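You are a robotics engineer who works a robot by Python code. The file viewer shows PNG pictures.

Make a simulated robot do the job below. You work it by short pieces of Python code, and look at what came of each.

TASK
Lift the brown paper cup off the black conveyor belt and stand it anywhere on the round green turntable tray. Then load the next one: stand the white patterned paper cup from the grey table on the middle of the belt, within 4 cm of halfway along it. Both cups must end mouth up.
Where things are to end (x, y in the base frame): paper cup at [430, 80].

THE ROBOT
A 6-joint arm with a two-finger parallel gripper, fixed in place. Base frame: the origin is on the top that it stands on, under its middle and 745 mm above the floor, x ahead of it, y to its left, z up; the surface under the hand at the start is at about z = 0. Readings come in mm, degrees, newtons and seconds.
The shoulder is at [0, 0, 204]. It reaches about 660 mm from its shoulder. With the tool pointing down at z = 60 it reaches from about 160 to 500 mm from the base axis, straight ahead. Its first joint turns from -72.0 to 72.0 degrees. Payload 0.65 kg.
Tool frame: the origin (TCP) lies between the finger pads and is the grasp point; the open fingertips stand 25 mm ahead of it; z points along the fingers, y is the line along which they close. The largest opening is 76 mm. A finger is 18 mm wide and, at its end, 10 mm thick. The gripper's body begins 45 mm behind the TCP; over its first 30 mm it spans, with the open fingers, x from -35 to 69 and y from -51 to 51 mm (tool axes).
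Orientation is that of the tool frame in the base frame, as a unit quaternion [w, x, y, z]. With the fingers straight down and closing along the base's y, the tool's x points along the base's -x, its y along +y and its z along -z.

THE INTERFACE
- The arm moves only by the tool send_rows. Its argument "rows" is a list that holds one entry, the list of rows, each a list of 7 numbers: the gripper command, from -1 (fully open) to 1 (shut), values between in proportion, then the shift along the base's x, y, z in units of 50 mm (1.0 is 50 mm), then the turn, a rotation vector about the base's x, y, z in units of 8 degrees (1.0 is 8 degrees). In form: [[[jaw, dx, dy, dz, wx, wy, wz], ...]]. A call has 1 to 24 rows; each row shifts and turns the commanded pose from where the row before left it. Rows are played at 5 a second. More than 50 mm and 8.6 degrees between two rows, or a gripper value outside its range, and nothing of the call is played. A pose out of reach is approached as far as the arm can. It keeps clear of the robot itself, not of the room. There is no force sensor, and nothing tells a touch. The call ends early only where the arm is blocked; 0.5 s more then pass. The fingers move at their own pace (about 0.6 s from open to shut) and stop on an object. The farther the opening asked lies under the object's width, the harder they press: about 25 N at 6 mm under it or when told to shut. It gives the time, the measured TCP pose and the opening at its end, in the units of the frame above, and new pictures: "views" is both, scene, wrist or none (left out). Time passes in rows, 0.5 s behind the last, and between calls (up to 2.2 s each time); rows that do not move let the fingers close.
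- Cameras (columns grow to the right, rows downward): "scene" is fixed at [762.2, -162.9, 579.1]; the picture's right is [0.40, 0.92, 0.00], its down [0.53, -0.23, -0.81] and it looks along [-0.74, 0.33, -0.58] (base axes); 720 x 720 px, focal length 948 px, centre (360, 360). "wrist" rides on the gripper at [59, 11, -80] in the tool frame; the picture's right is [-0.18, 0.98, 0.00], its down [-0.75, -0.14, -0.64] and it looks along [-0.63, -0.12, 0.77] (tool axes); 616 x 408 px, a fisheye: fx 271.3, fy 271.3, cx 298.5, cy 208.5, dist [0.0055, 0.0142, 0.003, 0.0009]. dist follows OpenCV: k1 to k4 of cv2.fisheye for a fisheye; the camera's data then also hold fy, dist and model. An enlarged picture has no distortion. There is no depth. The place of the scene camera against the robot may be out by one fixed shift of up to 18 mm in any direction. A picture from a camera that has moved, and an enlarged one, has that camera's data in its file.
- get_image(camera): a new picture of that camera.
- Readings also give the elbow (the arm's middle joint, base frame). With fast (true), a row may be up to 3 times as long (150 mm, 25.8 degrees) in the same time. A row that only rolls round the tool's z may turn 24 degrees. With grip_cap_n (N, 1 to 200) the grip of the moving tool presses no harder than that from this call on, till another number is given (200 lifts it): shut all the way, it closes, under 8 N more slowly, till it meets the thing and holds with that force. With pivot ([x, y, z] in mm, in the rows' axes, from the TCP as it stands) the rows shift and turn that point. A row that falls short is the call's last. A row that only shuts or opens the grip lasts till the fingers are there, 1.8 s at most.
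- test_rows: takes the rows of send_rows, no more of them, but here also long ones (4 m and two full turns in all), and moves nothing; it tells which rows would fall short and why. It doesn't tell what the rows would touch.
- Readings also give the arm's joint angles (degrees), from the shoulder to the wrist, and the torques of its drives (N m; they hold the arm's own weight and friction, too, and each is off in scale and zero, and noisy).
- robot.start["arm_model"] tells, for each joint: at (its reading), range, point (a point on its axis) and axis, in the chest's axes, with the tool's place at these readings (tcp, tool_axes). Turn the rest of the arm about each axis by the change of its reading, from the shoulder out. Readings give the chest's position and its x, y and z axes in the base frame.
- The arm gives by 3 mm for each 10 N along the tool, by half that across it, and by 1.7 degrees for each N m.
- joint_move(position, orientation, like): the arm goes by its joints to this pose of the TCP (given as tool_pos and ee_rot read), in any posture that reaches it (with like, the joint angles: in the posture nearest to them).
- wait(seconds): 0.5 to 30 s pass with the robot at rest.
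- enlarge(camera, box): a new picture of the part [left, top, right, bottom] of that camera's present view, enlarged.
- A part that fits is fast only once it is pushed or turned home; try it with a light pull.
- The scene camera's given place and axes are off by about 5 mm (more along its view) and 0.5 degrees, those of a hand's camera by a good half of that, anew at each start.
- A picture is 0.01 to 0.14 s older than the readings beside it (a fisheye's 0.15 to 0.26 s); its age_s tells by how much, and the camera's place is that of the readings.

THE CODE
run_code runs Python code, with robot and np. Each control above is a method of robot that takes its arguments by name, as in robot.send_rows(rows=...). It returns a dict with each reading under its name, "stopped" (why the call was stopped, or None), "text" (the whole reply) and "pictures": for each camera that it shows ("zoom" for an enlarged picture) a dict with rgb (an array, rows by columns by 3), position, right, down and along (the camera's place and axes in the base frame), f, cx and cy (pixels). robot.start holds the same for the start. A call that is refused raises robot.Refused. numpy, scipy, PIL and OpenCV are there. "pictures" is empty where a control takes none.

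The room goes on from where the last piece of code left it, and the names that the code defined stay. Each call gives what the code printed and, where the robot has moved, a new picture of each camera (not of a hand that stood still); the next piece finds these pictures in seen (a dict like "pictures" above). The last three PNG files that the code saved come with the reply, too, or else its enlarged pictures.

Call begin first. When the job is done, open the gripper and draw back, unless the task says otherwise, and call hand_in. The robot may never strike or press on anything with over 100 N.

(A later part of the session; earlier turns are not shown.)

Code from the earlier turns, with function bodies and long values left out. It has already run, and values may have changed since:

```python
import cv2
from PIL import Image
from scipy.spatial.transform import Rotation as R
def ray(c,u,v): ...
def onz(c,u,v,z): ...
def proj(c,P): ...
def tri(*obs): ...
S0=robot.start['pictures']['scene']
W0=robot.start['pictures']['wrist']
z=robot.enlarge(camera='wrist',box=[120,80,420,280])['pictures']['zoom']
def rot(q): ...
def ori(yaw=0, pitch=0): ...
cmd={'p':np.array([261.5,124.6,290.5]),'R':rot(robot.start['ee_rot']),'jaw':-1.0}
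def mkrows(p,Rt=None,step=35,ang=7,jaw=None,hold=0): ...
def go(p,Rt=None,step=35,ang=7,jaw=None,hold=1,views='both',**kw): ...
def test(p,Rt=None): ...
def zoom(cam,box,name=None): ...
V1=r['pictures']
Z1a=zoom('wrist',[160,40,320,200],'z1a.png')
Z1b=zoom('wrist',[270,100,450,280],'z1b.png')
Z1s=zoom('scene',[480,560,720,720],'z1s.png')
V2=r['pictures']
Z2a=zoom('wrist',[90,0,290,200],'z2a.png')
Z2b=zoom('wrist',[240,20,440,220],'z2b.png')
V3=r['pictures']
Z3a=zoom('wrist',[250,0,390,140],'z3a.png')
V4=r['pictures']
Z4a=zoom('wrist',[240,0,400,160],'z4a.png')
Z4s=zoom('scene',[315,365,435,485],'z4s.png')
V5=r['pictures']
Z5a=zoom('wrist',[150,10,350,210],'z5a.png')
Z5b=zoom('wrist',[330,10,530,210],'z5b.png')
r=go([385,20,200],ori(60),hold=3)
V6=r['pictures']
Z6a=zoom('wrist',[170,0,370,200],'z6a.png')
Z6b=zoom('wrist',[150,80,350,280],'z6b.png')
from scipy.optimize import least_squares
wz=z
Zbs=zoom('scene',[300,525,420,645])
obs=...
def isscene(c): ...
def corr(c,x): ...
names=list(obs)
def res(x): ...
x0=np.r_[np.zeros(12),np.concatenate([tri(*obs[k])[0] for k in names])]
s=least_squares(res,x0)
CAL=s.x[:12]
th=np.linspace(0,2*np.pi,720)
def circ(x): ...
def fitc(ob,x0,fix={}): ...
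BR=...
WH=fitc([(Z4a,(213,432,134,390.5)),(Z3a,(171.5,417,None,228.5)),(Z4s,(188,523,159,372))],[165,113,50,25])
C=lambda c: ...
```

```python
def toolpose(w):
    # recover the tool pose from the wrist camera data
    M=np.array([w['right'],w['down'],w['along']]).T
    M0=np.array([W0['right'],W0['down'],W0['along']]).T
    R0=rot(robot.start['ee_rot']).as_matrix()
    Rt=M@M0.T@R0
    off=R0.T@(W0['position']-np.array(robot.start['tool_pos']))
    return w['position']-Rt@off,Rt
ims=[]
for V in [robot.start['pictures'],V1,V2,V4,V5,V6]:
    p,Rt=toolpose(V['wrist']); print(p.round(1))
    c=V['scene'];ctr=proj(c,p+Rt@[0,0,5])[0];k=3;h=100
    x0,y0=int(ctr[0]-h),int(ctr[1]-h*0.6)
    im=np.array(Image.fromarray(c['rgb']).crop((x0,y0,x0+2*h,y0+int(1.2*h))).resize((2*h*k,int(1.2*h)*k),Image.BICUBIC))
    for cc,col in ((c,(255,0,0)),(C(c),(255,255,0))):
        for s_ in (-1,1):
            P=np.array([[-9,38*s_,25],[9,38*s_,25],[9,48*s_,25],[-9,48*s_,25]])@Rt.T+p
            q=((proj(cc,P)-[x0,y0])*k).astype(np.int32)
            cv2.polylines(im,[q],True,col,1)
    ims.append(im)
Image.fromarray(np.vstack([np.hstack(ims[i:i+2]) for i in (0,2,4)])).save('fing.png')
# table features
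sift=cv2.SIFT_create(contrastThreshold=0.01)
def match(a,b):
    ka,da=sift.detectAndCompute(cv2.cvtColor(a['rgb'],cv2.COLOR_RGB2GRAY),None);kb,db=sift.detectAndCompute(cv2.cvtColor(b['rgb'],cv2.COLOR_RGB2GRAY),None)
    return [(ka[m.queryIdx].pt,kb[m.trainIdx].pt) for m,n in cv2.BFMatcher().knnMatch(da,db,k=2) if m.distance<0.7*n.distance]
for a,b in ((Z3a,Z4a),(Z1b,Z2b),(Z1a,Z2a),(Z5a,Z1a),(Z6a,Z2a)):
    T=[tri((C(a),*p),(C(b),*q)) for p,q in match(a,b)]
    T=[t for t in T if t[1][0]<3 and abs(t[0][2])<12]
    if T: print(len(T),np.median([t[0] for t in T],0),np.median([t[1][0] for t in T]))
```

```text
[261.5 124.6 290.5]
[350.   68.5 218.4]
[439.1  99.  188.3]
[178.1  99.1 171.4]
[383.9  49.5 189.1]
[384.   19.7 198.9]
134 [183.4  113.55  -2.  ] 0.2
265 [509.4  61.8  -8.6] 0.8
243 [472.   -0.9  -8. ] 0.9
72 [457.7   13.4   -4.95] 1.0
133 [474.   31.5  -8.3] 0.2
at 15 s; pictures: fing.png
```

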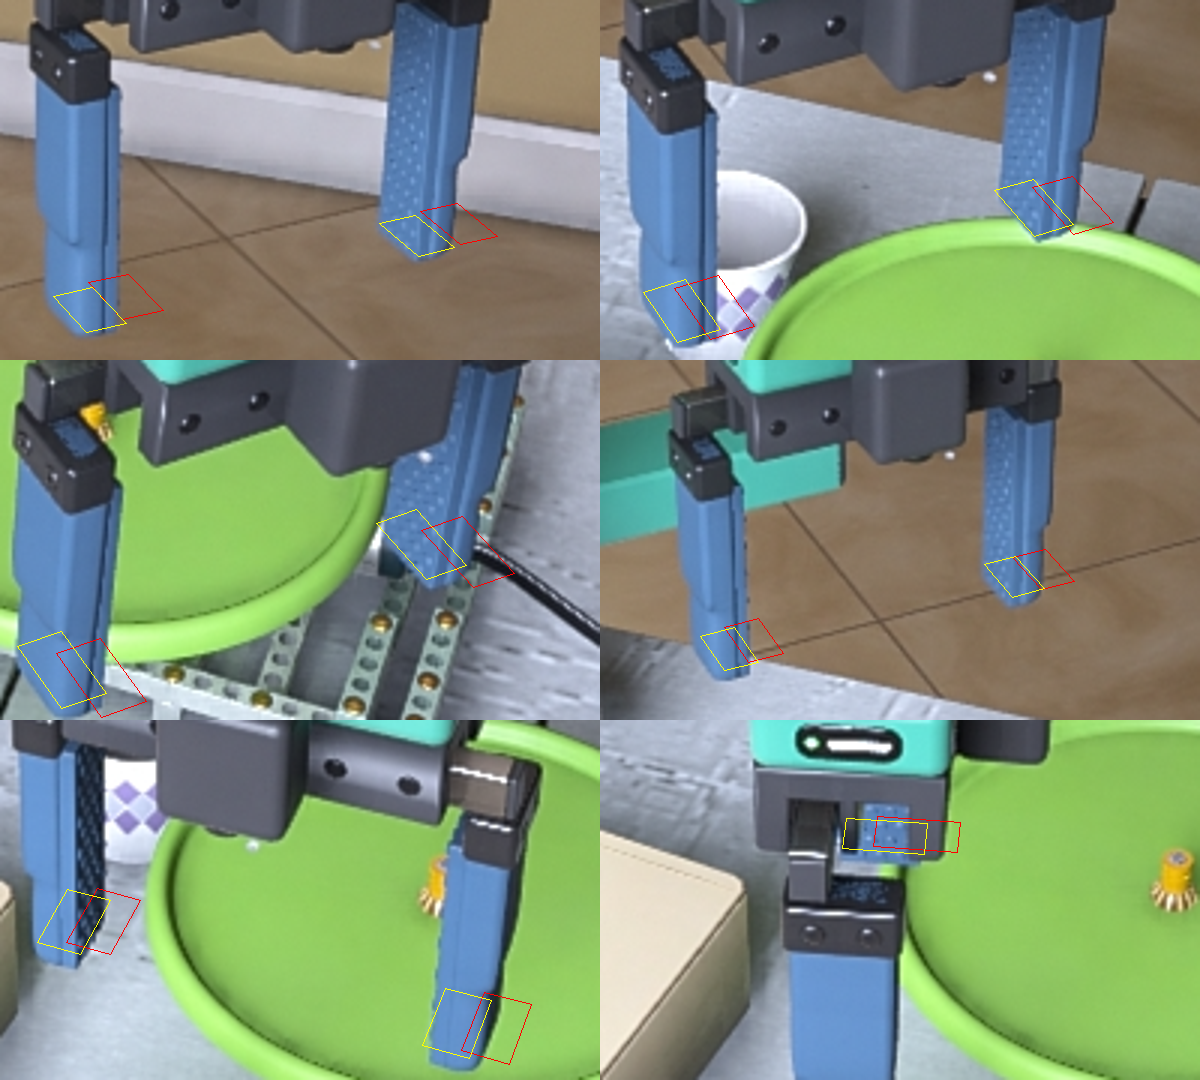

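```python
r=go([300,140,170],ori(-45),hold=3)
V7=r['pictures']
Z7a=zoom('wrist',[230,0,410,180],'z7a.png')
r=go([270,170,150],ori(-45),hold=3)
V8=r['pictures']
Z8a=zoom('wrist',[200,0,400,200],'z8a.png')
Z8s=zoom('scene',[420,430,540,550],'z8s.png')
```

```text
at [299.9, 139.5, 168.4] err [-0.1 -0.5 -1.6] roterr [-0.2 -0.2  0.1] w 75.9 J [-25.0, 11.8, 0.0, 108.8, -0.2, 90.0, 70.0] stopped None
at [269.5, 169.2, 148.2] err [-0.5 -0.8 -1.8] roterr [-0.2 -0.2  0.1] w 75.9 J [-32.2, 10.8, 0.0, 115.2, -0.2, 90.0, 77.0] stopped None
at 20 s; pictures: scene, wrist, z7a.png, z8a.png, z8s.png
```

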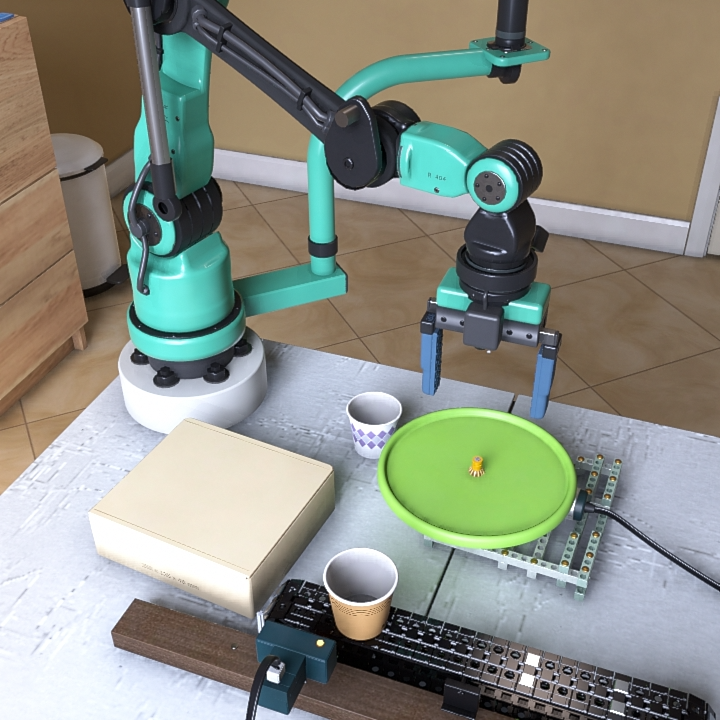

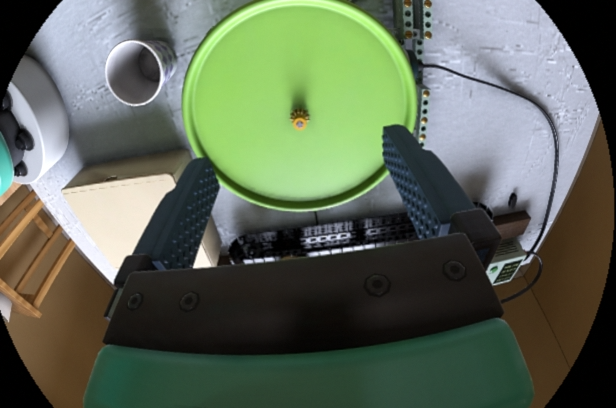

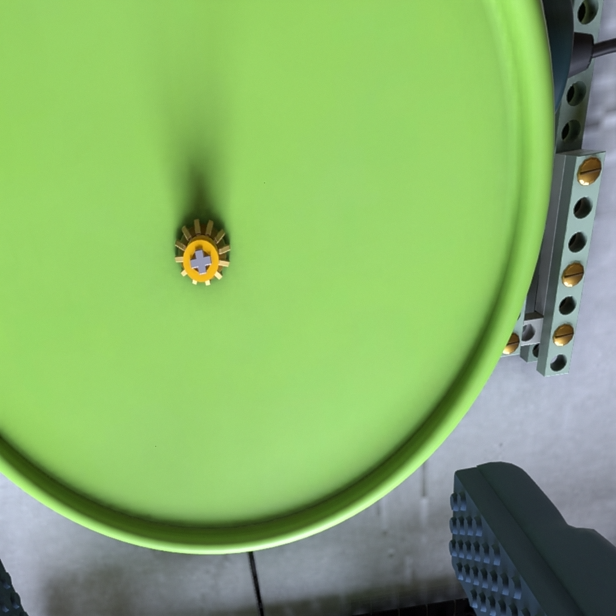

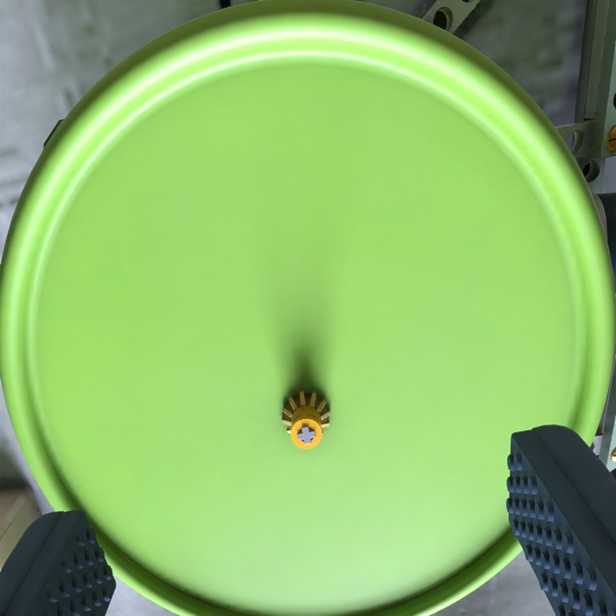

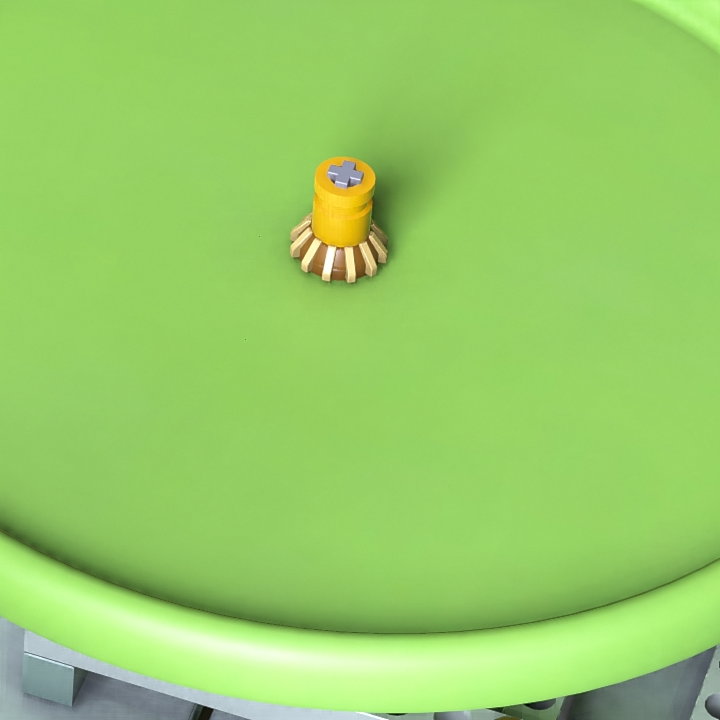

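```python
obs['pin']=[(Z8s,345.5,174),(wz,447,134),(Z7a,200.5,261),(Z8a,306.5,436),(V6['wrist'],476,146)]
obs['gear']=[(Z8s,339.5,250),(Z7a,202.7,252),(Z8a,306.5,416)]
names=list(obs)
tab=[]
rng=np.random.default_rng(0)
for a,b in ((Z3a,Z4a),(Z1b,Z2b),(Z1a,Z2a),(Z5a,Z1a),(Z6a,Z2a),(Z5b,Z2b),(Z6b,Z1b),(wz,Z1a)):
    T=[(p,q,tri((C(a),*p),(C(b),*q))) for p,q in match(a,b)]
    T=[t for t in T if t[2][1][0]<3 and -14<t[2][0][2]<3]
    if len(T)<8: continue
    mz=np.median([t[2][0][2] for t in T]);T=[t for t in T if abs(t[2][0][2]-mz)<2]
    for i in rng.permutation(len(T))[:10]: tab.append((a,T[i][0],b,T[i][1]))
circs={'br':[(Z1a,(250,449,280,471)),(Z2a,(189,396,87,330)),(Z5a,(270.5,443,335,499.5)),(Z6a,(351,529.5,231,428)),(Zbs,(140,591.5,None,486))],
'wh':[(Z4a,(213,432,134,390.5)),(Z3a,(171.5,417,None,228.5)),(Z4s,(188,523,159,372)),(V7['wrist'],(105,165,39.5,106.5))]}
views=[V['wrist']['position'] for V in [robot.start['pictures'],V1,V2,V3,V4,V5,V6,V7,V8]]
def vid(c): return int(np.argmin([np.linalg.norm(c['position']-v) for v in views]))
nv=len(views);npn=len(names)
def cam2(c,x):
    c2=corr(c,x)
    if not isscene(c): 
        i=vid(c); c2['position']=c2['position']+x[12+3*i:15+3*i]
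    return c2
th=np.linspace(0,2*np.pi,240)
def res2(x):
    cache={}
    def cc(c):
        if id(c) not in cache: cache[id(c)]=cam2(c,x)
        return cache[id(c)]
    out=list(x[:3]/3)+list(x[3:6]/0.3)+list(x[6:9]/10)+list(x[9:12]/0.5)+list(x[12:12+3*nv]/0.7)
    o=12+3*nv
    for i,k in enumerate(names):
        X=x[o+3*i:o+3+3*i]
        for c,u,v in obs[k]:
            p,d=ray(cc(c),u,v); e=(X-p)-d*(d@(X-p)); out+=list(e/0.4)
    o+=3*npn
    for i,k in enumerate(circs):
        X=x[o+4*i:o+4+4*i]
        for c,e in circs[k]:
            c=cc(c);p=proj(c,circ(X));m=[p[:,0].min(),p[:,0].max(),p[:,1].min(),p[:,1].max()]
            sc=np.linalg.norm(c['position']-X[:3])/c['f']
            out+=[(a-b)*sc/0.5 for a,b in zip(m,e) if b is not None]
    for a,p,b,q in tab: out+=list((onz(cc(a),*p,x[-1])-onz(cc(b),*q,x[-1]))[:2]/0.7)
    out.append(x[-1]/1.0)
    return np.array(out)
x0=np.r_[CAL,np.zeros(3*nv),np.concatenate([tri(*obs[k])[0] for k in names]),BR,WH,0]
s2=least_squares(res2,x0,loss='soft_l1',max_nfev=30);X=s2.x
print(X[:12].round(2),np.sqrt(np.mean(s2.fun**2)));print(X[12:12+3*nv].reshape(-1,3).round(1))
o=12+3*nv
PT={k:X[o+3*i:o+3+3*i] for i,k in enumerate(names)}
for k in names: print(k,PT[k].round(1))
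BR2=X[-9:-5];WH2=X[-5:-1];print(BR2.round(1),WH2.round(1),X[-1])
```

```text
[ 0.22  4.06 -0.37  0.1   0.1   0.31  4.64 -7.78 -8.22 -0.21  0.31  0.78] 4.896993771647537
[[-0.2  0.6 -0. ]
 [-0.6  1.5 -0.1]
 [-1.  -1.4  1.3]
 [16.2 -5.7 -0.1]
 [16.1 -4.9  0.4]
 [ 1.3 -0.5 -0.5]
 [-0.4  0.5  0.3]
 [-0.   1.  -0.3]
 [-0.7  0.4 -0.2]]
A1 [446.4 109.6  46.5]
A2 [458.6  97.4  46.5]
B1 [489.  151.4  46.2]
B2 [501.1 139.   46.7]
led [404.3 -27.6  89.1]
screw [330.2 -66.6  19.1]
axle [349.6 -50.1  68.2]
M1 [534.1 142.9  48.8]
M2 [548.1 157.   48.8]
pin [275.4 164.4  68.4]
gear [275.3 164.6  54.4]
[366.8  18.   92.1  25.7] [166.8 121.7  56.4  25. ] -0.2914166432219839
at 20 s; pictures: none, as the robot has not moved
```

```python
circs['wh'][3]=(V8['wrist'],(105,165,39.5,106.5))
s2=least_squares(res2,x0,loss='soft_l1',max_nfev=30);X=s2.x
print(X[:12].round(2),np.sqrt(np.mean(s2.fun**2)));print(X[12:12+3*nv].reshape(-1,3).round(1))
o=12+3*nv
PT={k:X[o+3*i:o+3+3*i] for i,k in enumerate(names)}
for k in names: print(k,PT[k].round(1))
BR2=X[-9:-5];WH2=X[-5:-1];print(BR2.round(1),WH2.round(1),X[-1])
CAL=X[:12].copy()
th=np.linspace(0,2*np.pi,720)
fitc([(Zbs,(None,None,None,690))],[BR2[0],BR2[1],40,18],{0:BR2[0],1:BR2[1],2:PT['A1'][2]})
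fitc([(Z4s,(None,None,None,563))],[WH2[0],WH2[1],1,18],{0:WH2[0],1:WH2[1],2:0})
for nm,c,u,v,zz in [('near end',Z6a,392,8,42),('near end',Z6a,524,18,42),('far',Z5b,443,241,42),('far',Z5b,404,348,42),('edge',Z6b,432,160,46),('edge',Z6b,547,160,46),('edge',Z6b,418,500,46),('edge',Z6b,494,500,46)]:
    print(nm,onz(cam2(c,X),u,v,zz).round(1))
```

```text
[  0.17   4.67  -1.1    0.12   0.2    0.18   6.45  -6.27 -11.33  -0.03
   0.13   0.67] 0.46910600458400703
[[-0.2  0.2 -0.1]
 [-0.5  1.3 -0.1]
 [-0.8 -1.1  1.3]
 [ 0.7 -0.6 -0.3]
 [ 0.2  0.   0.5]
 [ 1.6 -0.5 -0.6]
 [ 0.1  0.3  0.3]
 [ 0.2  0.4 -0. ]
 [-0.9  0.1 -0.2]]
A1 [446.8 110.1  46.7]
A2 [459.1  97.8  46.7]
B1 [489.4 152.1  46.4]
B2 [501.6 139.7  46.9]
led [405.  -27.7  89.2]
screw [330.8 -67.   19.2]
axle [350.2 -50.5  68.4]
M1 [534.6 143.6  48.9]
M2 [548.7 157.8  49. ]
pin [275.3 164.1  69.4]
gear [275.3 164.2  55.6]
[367.2  17.9  92.4  25.8] [151.6 127.9  44.5  26. ] -0.3649892986127088
[367.2  17.9  46.7  18.2] [0.]
[151.6 127.9   0.   19. ] [0.]
near end [330.4 -45.4  42. ]
near end [303.7 -20.   42. ]
far [520.  199.4  42. ]
far [548.6 172.8  42. ]
edge [412.4  35.8  46. ]
edge [383.1  61.   46. ]
edge [530.6 154.9  46. ]
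edge [502.6 179.2  46. ]
at 20 s; pictures: none, as the robot has not moved
```

```python
r=go([367.2,18.2,160],ori(-45),views='none')
r=go([367.2,18.2,125],ori(-45),step=15,hold=3)
V9=r['pictures']
def ov(c,circles,name,k=2):
    im=cv2.resize(c['rgb'],None,fx=k,fy=k,interpolation=cv2.INTER_CUBIC)
    for x in circles:
        q=(proj(C(c),circ(x))*k).astype(np.int32); cv2.polylines(im,[q],True,(255,0,0),1)
    Image.fromarray(im).save(name)
ov(V9['wrist'],[BR2],'o.png')
```

```text
at [367.6, 15.5, 160.7] err [ 0.4 -2.7  0.7] roterr [0.2 0.2 0.3] w 75.9 J [-2.6, 23.1, 0.0, 108.0, 0.1, 90.1, 47.5] stopped None
at [366.7, 17.7, 124.2] err [-0.5 -0.5 -0.8] roterr [0.  0.  0.1] w 75.9 J [-2.7, 26.7, 0.0, 117.4, 0.0, 90.0, 47.6] stopped None
at 23 s; pictures: scene, wrist, o.png
```

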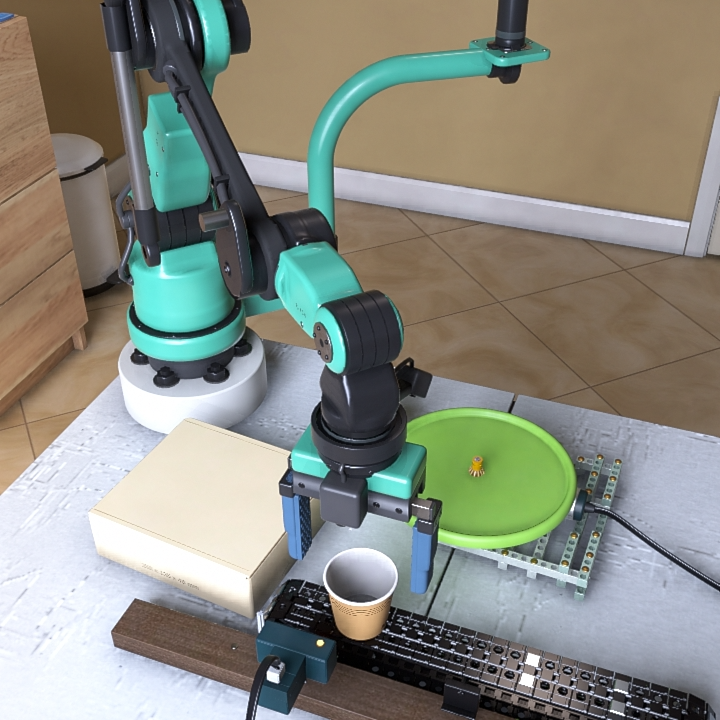

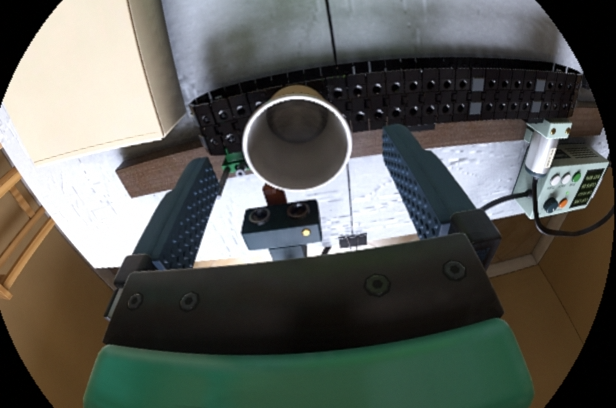

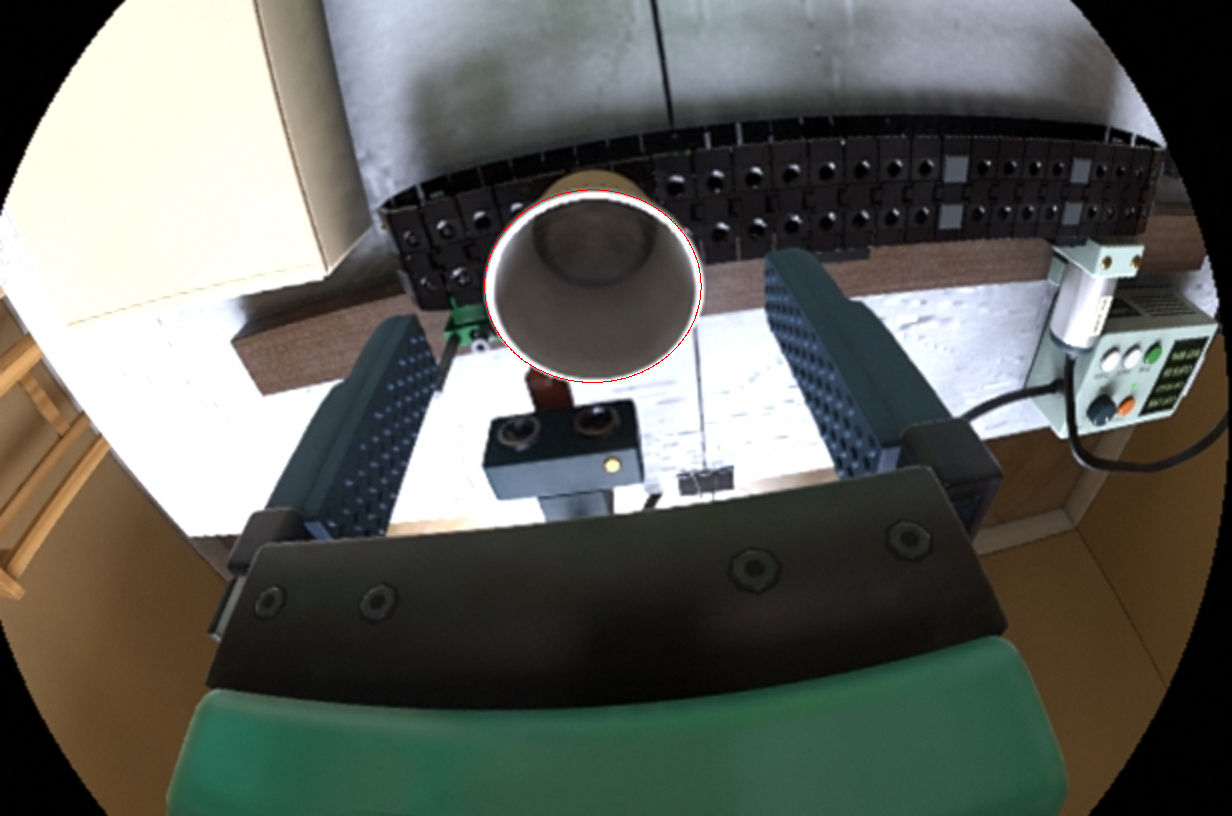

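```python
r=go([367.4,18.4,88],ori(-45),step=10,hold=2)
V10=r['pictures']
zoom('scene',[260,500,460,700],'s.png');
```

```text
at [367.6, 18.9, 85.9] err [ 0.2  0.5 -2.1] roterr [0.  0.  0.1] w 75.9 J [-2.7, 32.6, 0.0, 127.0, 0.0, 90.0, 47.6] stopped None
at 24 s; pictures: scene, wrist, s.png
```

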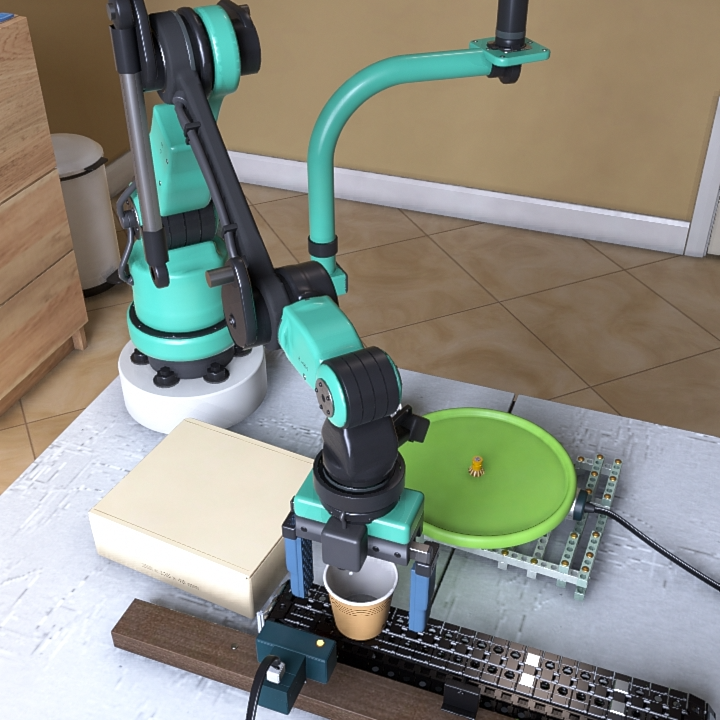

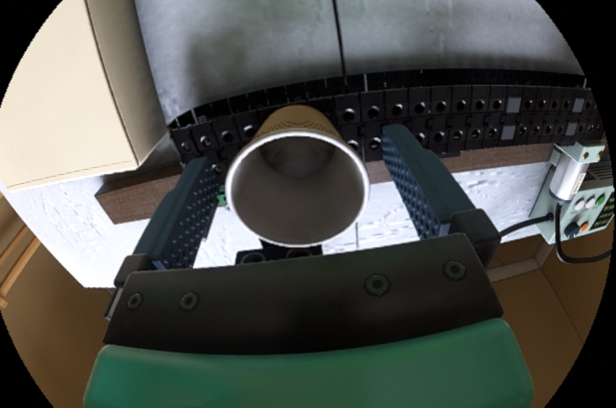

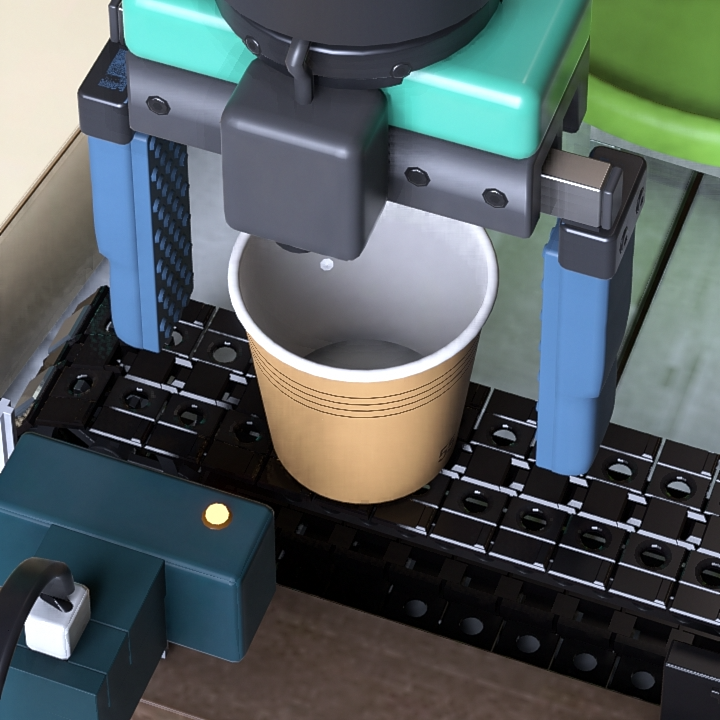

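```python
r=robot.send_rows(rows=[[[1,0,0,0,0,0,0]]*6],grip_cap_n=3,views='both');cmd['jaw']=1.0
print(r['text'])
V11=r['pictures']
zoom('scene',[260,500,460,700],'s.png');
```

```text
clock: 28.7
tool_pos: [366.6, 17.3, 87.2]
ee_rot: [0.0, 0.382, 0.924, 0.0]
gripper_width: 43.6
joint angles: [-2.7, 32.5, 0.0, 126.8, 0.0, 90.0, 47.6]
joint torques: [0.04, -6.48, -0.54, -4.08, 0.01, 0.05, 0.0]
elbow: [106.2, 8.6, 373.1]
joints allow a turn about the tool's z of: [120.0, -220.0]
chest position: [0.5, 0.2, 203.6]
chest axes: [[1.0, 0.0, 0.0], [0.0, 1.0, 0.0], [0.0, 0.0, 1.0]]
at 29 s; pictures: scene, wrist, s.png
```

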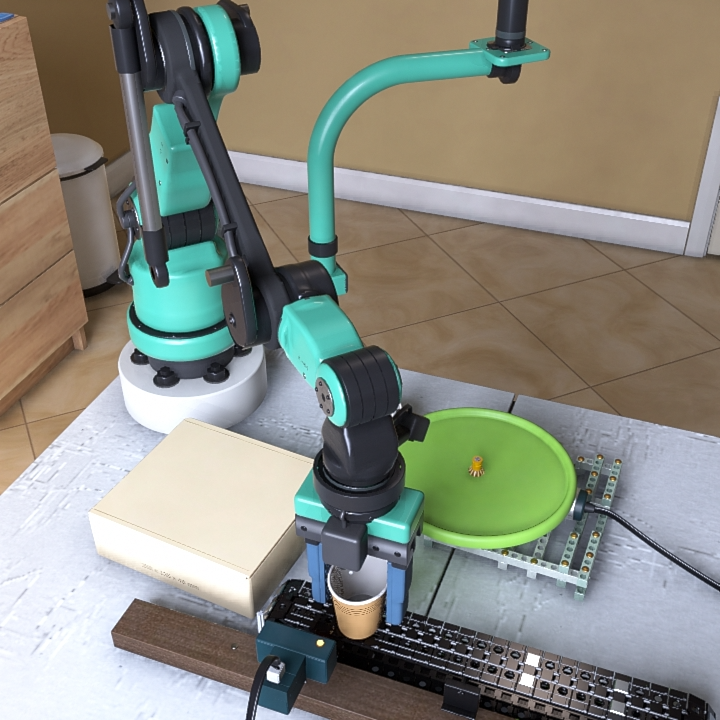

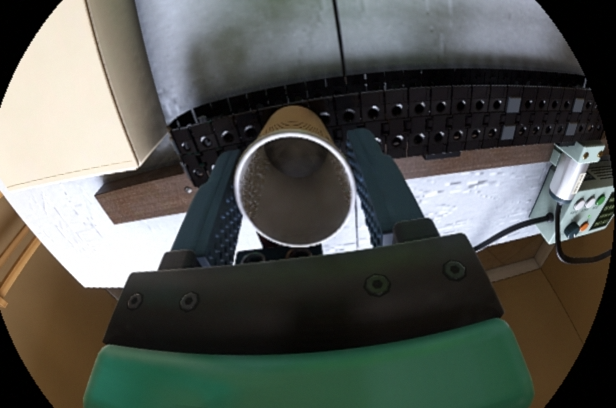

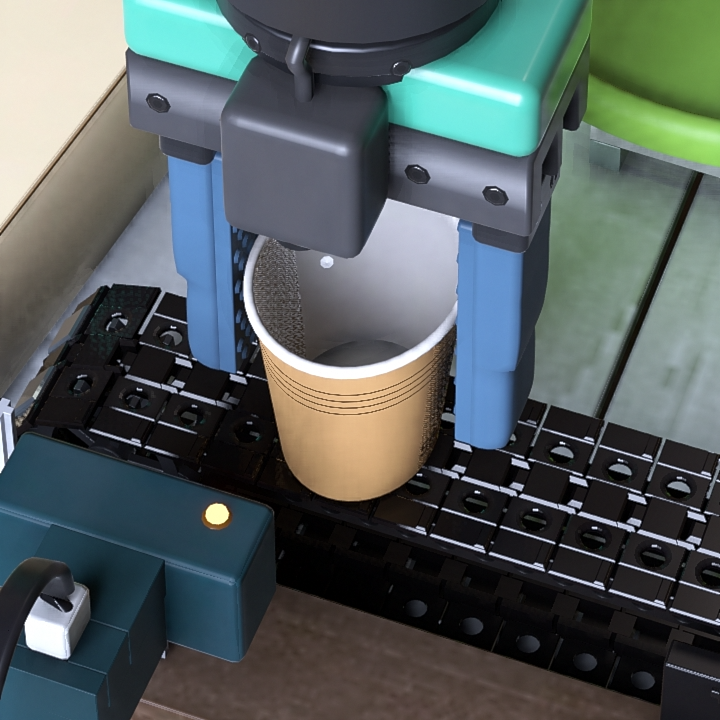

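```python
r=robot.send_rows(rows=[[[1,0,0,0,0,0,0]]*3],grip_cap_n=1.2,views='both')
print(r['text'])
zoom('scene',[260,500,460,700],'s.png');
```

```text
clock: 30.5
tool_pos: [366.7, 17.3, 87.6]
ee_rot: [0.0, 0.382, 0.924, 0.0]
gripper_width: 41.9
joint angles: [-2.7, 32.4, 0.0, 126.7, 0.0, 90.0, 47.6]
joint torques: [0.03, -5.93, -0.55, -3.5, 0.0, 0.04, 0.0]
elbow: [106.2, 8.6, 373.1]
joints allow a turn about the tool's z of: [120.0, -220.0]
chest position: [0.5, 0.2, 203.6]
chest axes: [[1.0, 0.0, 0.0], [0.0, 1.0, 0.0], [0.0, 0.0, 1.0]]
at 31 s; pictures: scene, wrist, s.png
```

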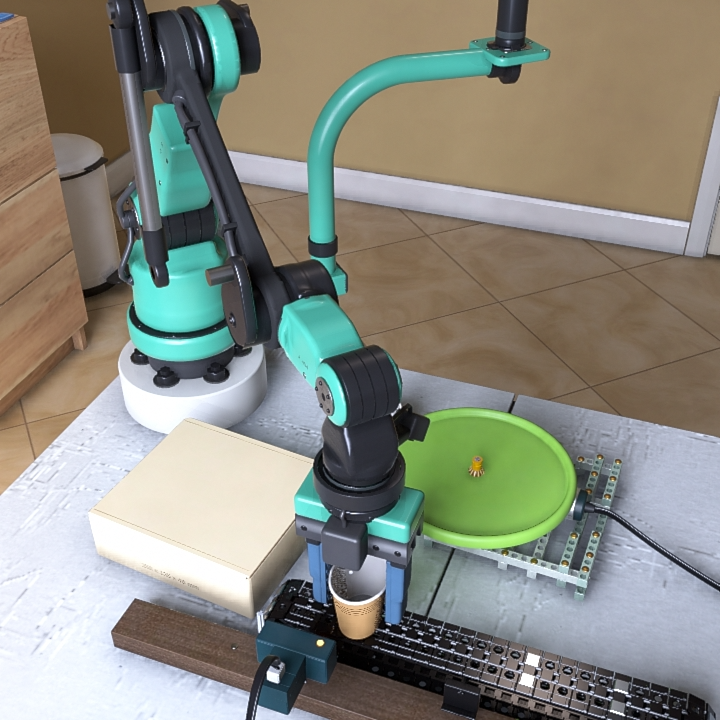

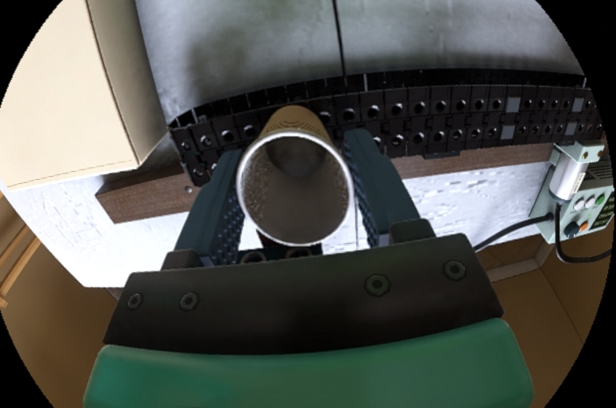

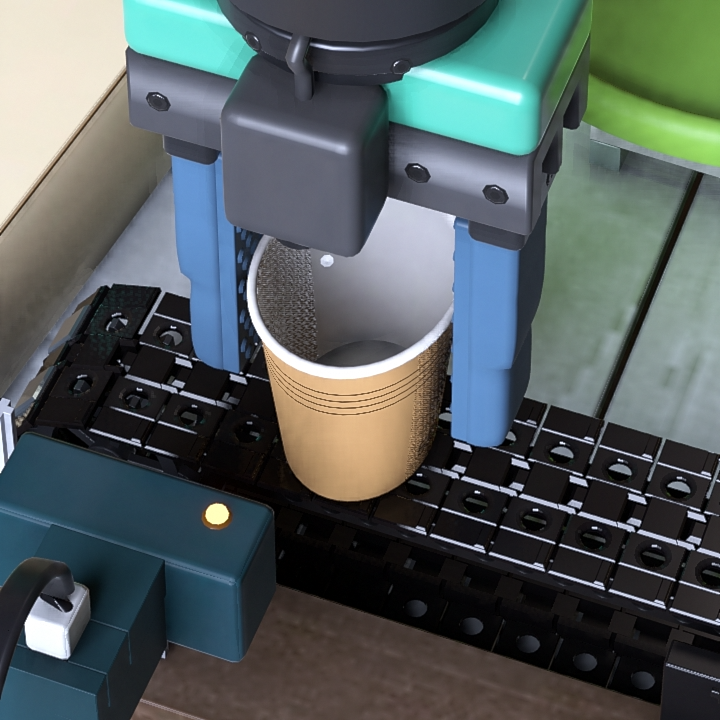

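```python
def jw(w): return float(1-2*w/76)
r=robot.send_rows(rows=[[[jw(56),0,0,0,0,0,0]]*4],grip_cap_n=3,views='both');cmd['jaw']=jw(56)
print(r['text'])
V12=r['pictures']
zoom('scene',[260,500,460,700],'s.png');
zoom('wrist',[200,80,400,280],'w.png');
```

```text
clock: 31.9
tool_pos: [366.7, 17.3, 87.0]
ee_rot: [0.0, 0.382, 0.924, 0.0]
gripper_width: 55.8
joint angles: [-2.7, 32.5, 0.0, 126.9, 0.0, 90.0, 47.6]
joint torques: [0.02, -6.21, -0.54, -3.96, 0.02, 0.05, 0.01]
elbow: [106.2, 8.6, 373.1]
joints allow a turn about the tool's z of: [120.0, -220.0]
chest position: [0.5, 0.2, 203.6]
chest axes: [[1.0, 0.0, 0.0], [0.0, 1.0, 0.0], [0.0, 0.0, 1.0]]
at 32 s; pictures: scene, wrist, s.png, w.png
```

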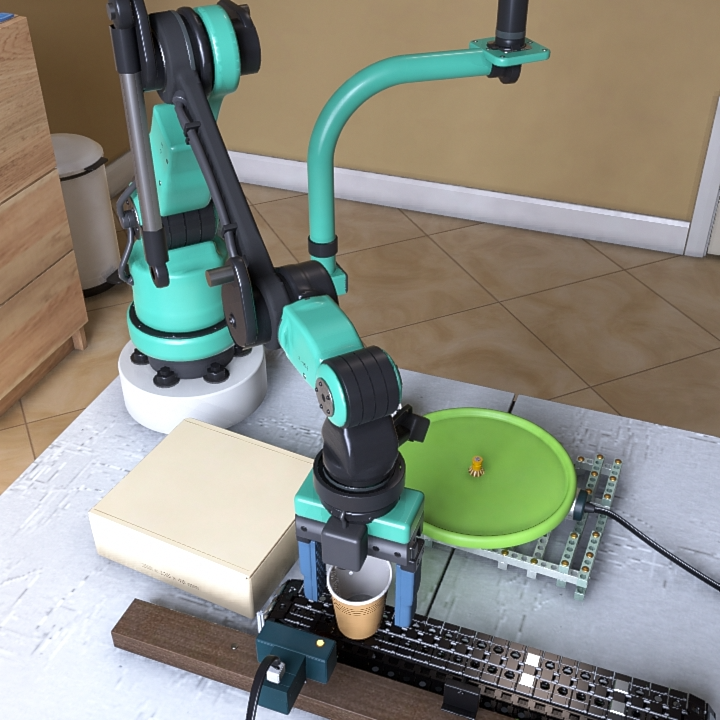

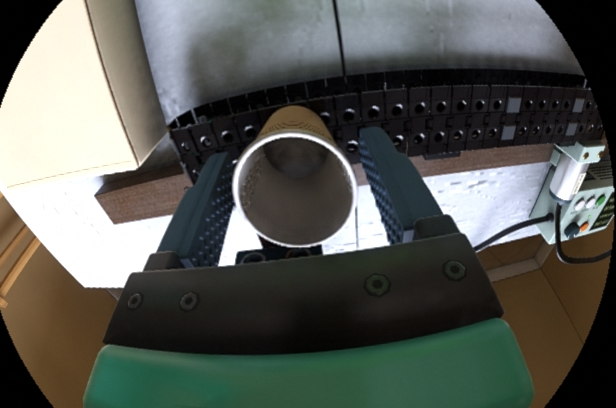

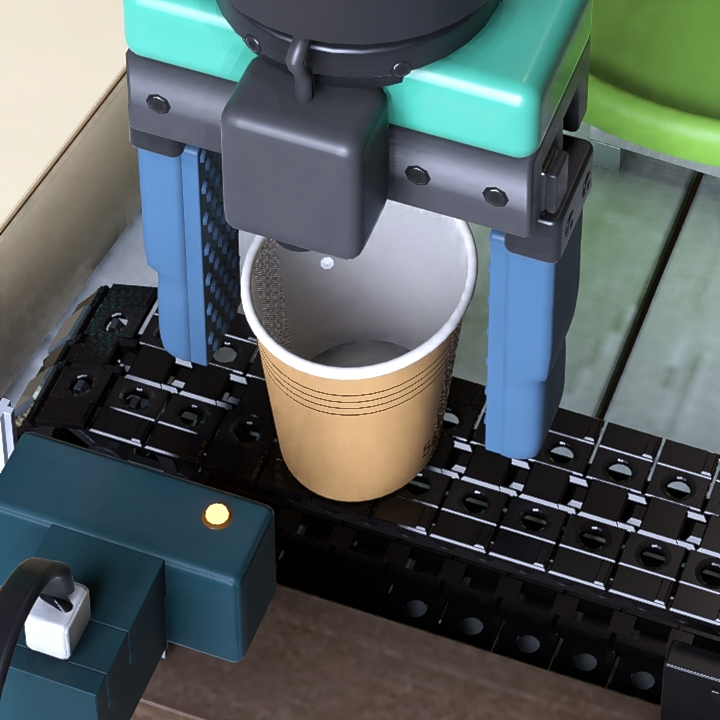

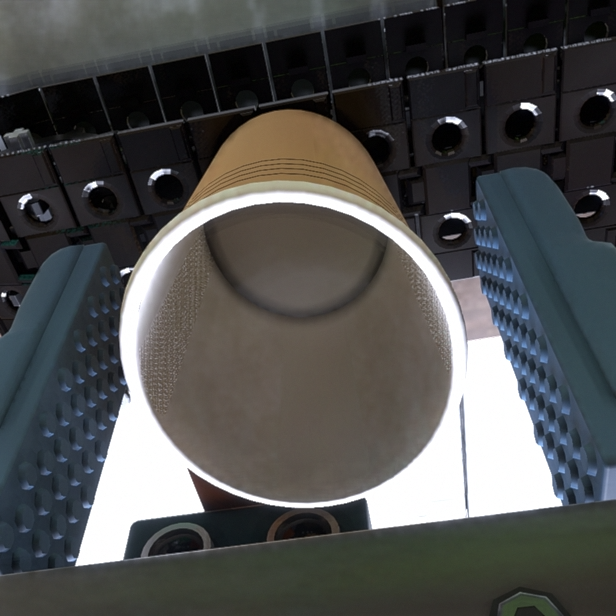

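```python
robot.wait(seconds=5)
w=robot.get_image(camera='wrist')['pictures']['wrist']
Zc=zoom('wrist',[200,80,400,280],'w.png')
for c,a,b in ((V10['wrist'],(225.5,190),(369.5,184)),(V12['wrist'],(232.5,190),(357.5,186))):
    print(np.linalg.norm(onz(C(c),*a,92)-onz(C(c),*b,92)))
print(onz(C(Zc),119,345,92),onz(C(Zc),467,345,92),np.linalg.norm(onz(C(Zc),119,345,92)-onz(C(Zc),467,345,92)))
```

```text
50.811656419675145
44.09395418376675
[344.64726403   6.64001773  92.        ] [381.21401478  31.65584042  92.        ] 44.304837725757075
at 37 s; pictures: scene, wrist, w.png
```

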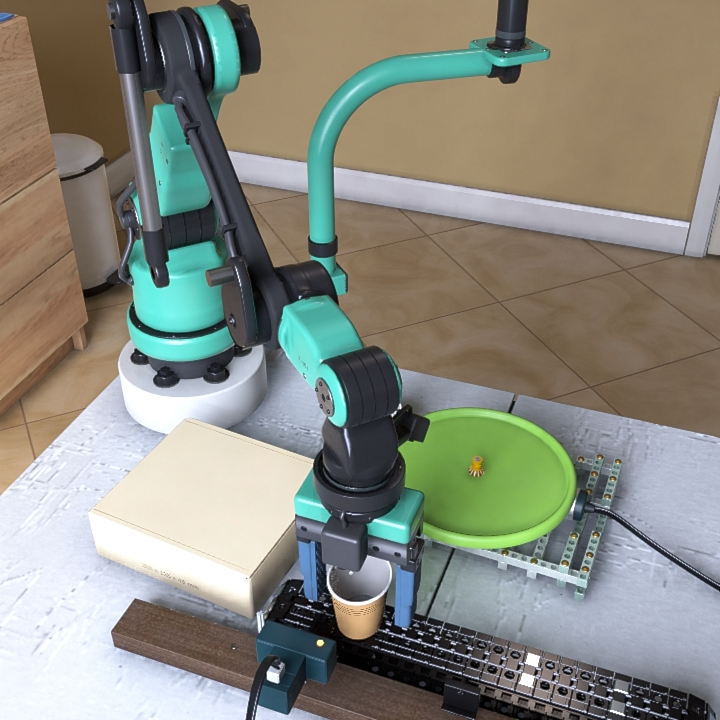

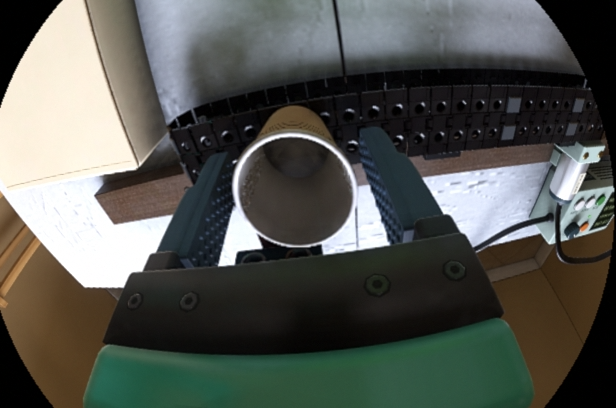

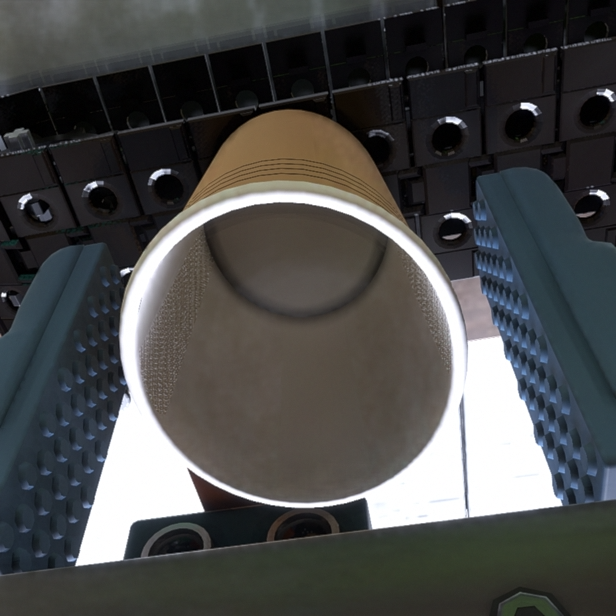

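```python
r=robot.send_rows(rows=[[[jw(44),0,0,0,0,0,0]]*6],grip_cap_n=1,views='both');cmd['jaw']=jw(44)
print(r['text'])
zoom('scene',[260,500,460,700],'s.png');
Zd=zoom('wrist',[200,80,400,280],'w.png');
```

```text
clock: 41.1
tool_pos: [366.7, 17.3, 87.1]
ee_rot: [0.0, 0.382, 0.924, 0.0]
gripper_width: 45.0
joint angles: [-2.7, 32.5, 0.0, 126.9, 0.0, 90.0, 47.6]
joint torques: [0.06, -6.27, -0.52, -3.96, 0.0, 0.04, 0.0]
elbow: [106.2, 8.6, 373.1]
joints allow a turn about the tool's z of: [120.0, -220.0]
chest position: [0.5, 0.2, 203.6]
chest axes: [[1.0, 0.0, 0.0], [0.0, 1.0, 0.0], [0.0, 0.0, 1.0]]
at 41 s; pictures: scene, wrist, s.png, w.png
```

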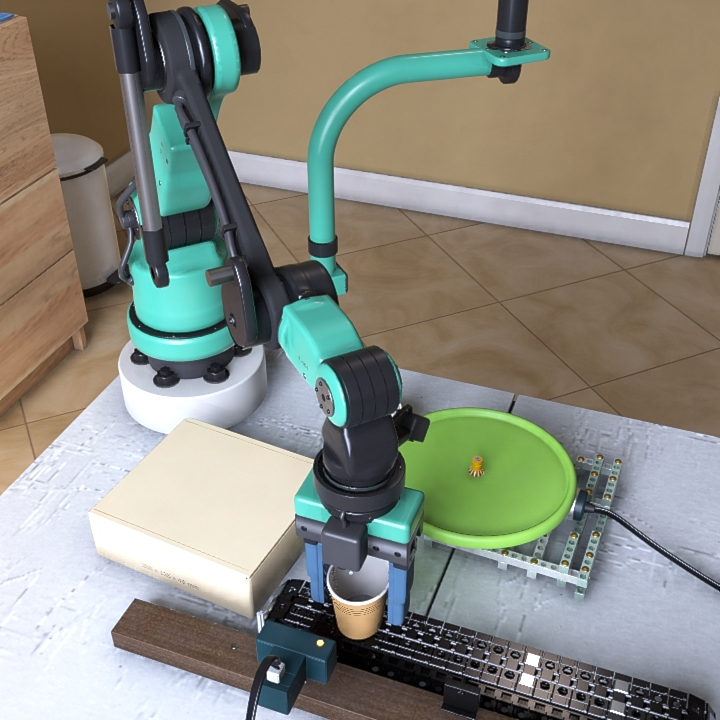

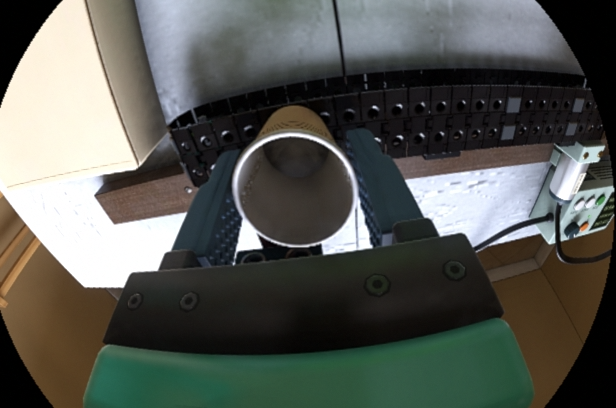

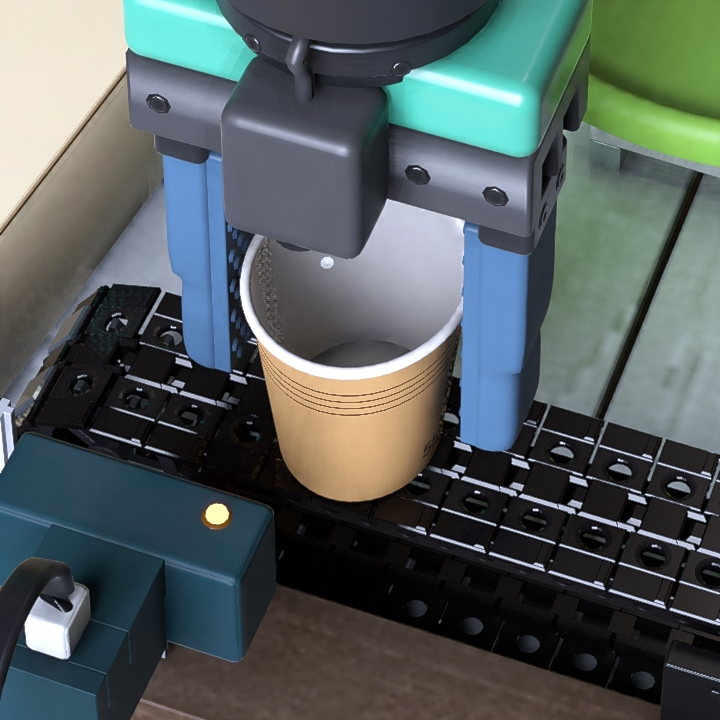

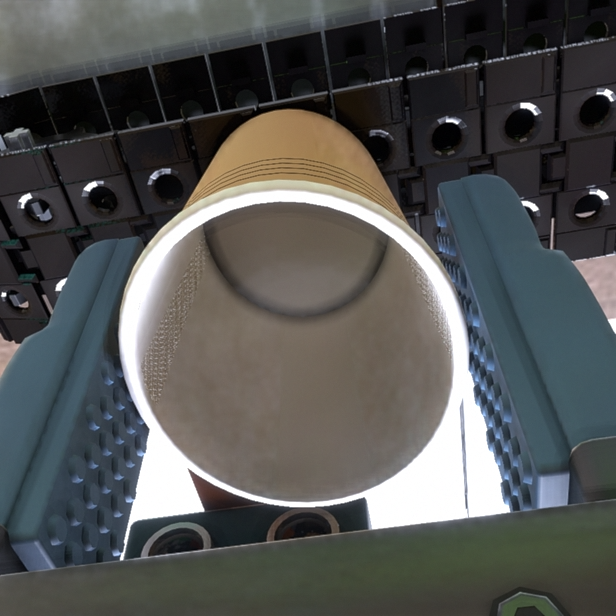

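```python
r=go([367.4,18.4,103],step=5,hold=2)
zoom('scene',[260,480,460,680],'s.png');
Ze=zoom('wrist',[200,80,400,280],'w.png');
```

```text
at [368.0, 18.3, 103.7] err [ 0.6 -0.1  0.7] roterr [0.  0.  0.1] w 48.6 J [-2.7, 29.9, 0.0, 123.0, 0.0, 90.0, 47.6] stopped None
at 43 s; pictures: scene, wrist, s.png, w.png
```

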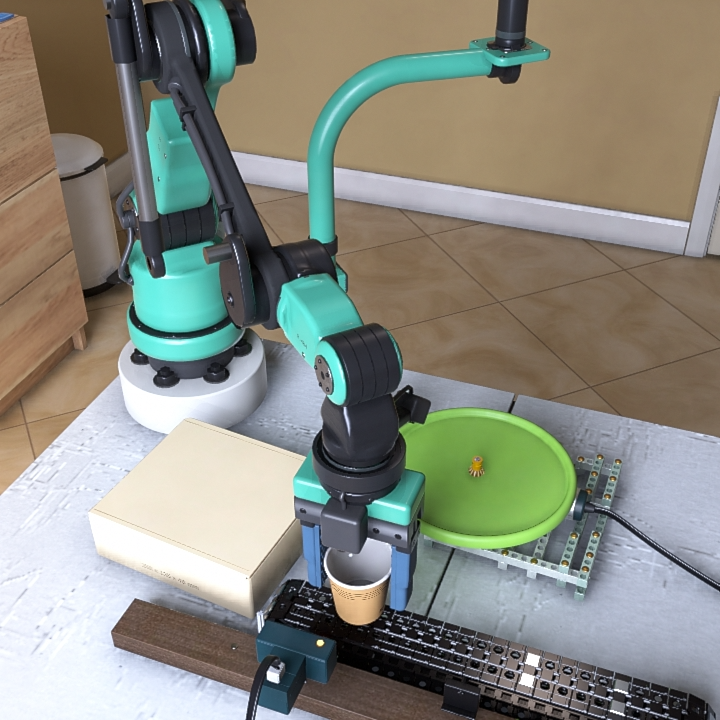

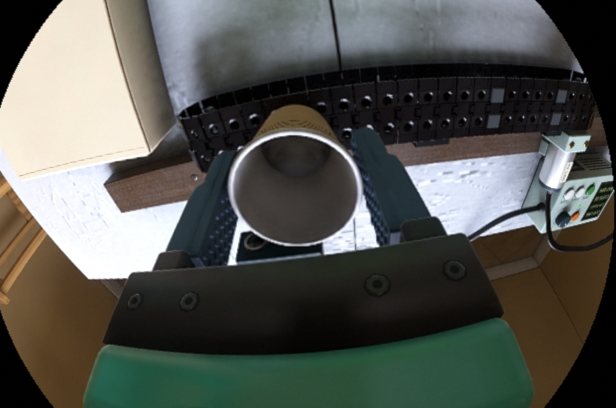

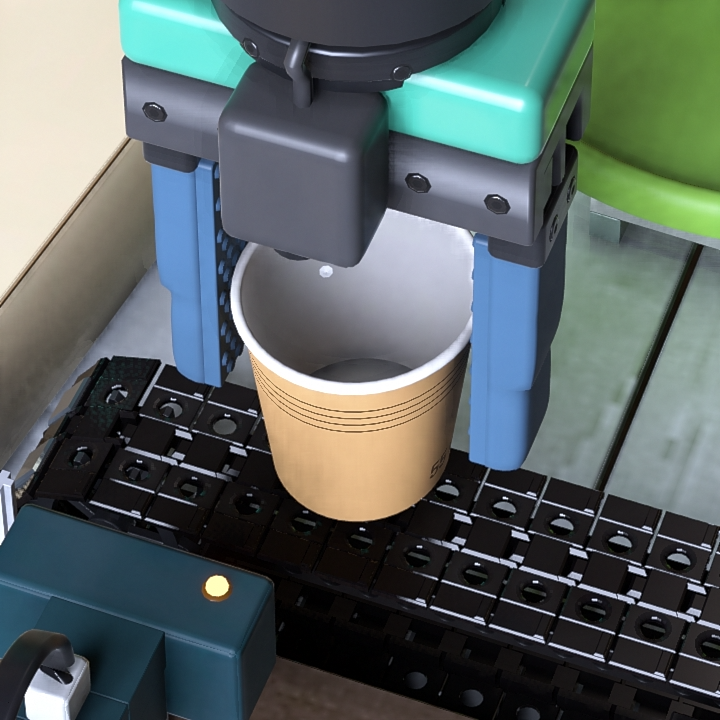

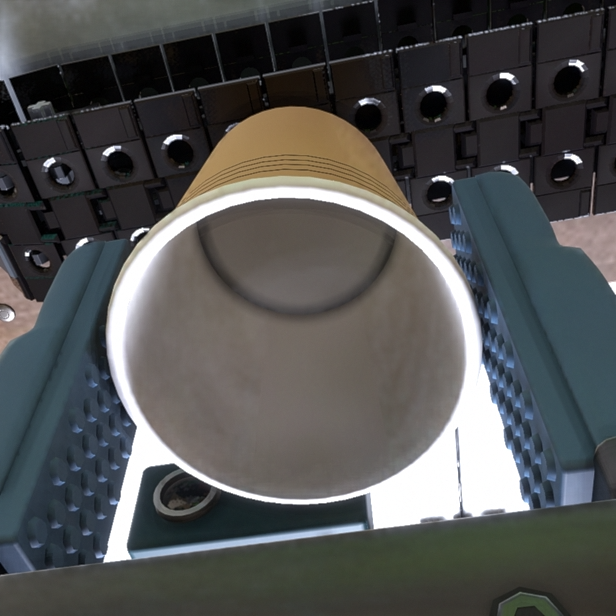

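```python
r=go([367.4,18.4,140],step=10,views='none',hold=0)
r=go([305,135,140],step=18,views='none',hold=1)
r=go([305,135,108],step=8,hold=2)
V13=r['pictures']
Zf=zoom('scene',[380,380,580,580],'s.png');
Zg=zoom('wrist',[180,20,420,260],'w.png');
```

```text
at [368.3, 17.0, 139.4] err [ 0.9 -1.4 -0.6] roterr [0.  0.  0.1] w 48.0 J [-2.6, 25.0, 0.0, 113.6, 0.0, 90.0, 47.4] stopped None
at [305.2, 134.3, 139.6] err [ 0.2 -0.7 -0.4] roterr [0.  0.  0.1] w 48.0 J [-23.7, 16.1, 0.0, 117.0, 0.0, 90.0, 68.6] stopped None
at [305.6, 134.6, 106.8] err [ 0.6 -0.4 -1.2] roterr [0.  0.  0.1] w 48.0 J [-23.8, 21.0, 0.0, 126.2, 0.0, 90.0, 68.7] stopped None
at 47 s; pictures: scene, wrist, s.png, w.png
```

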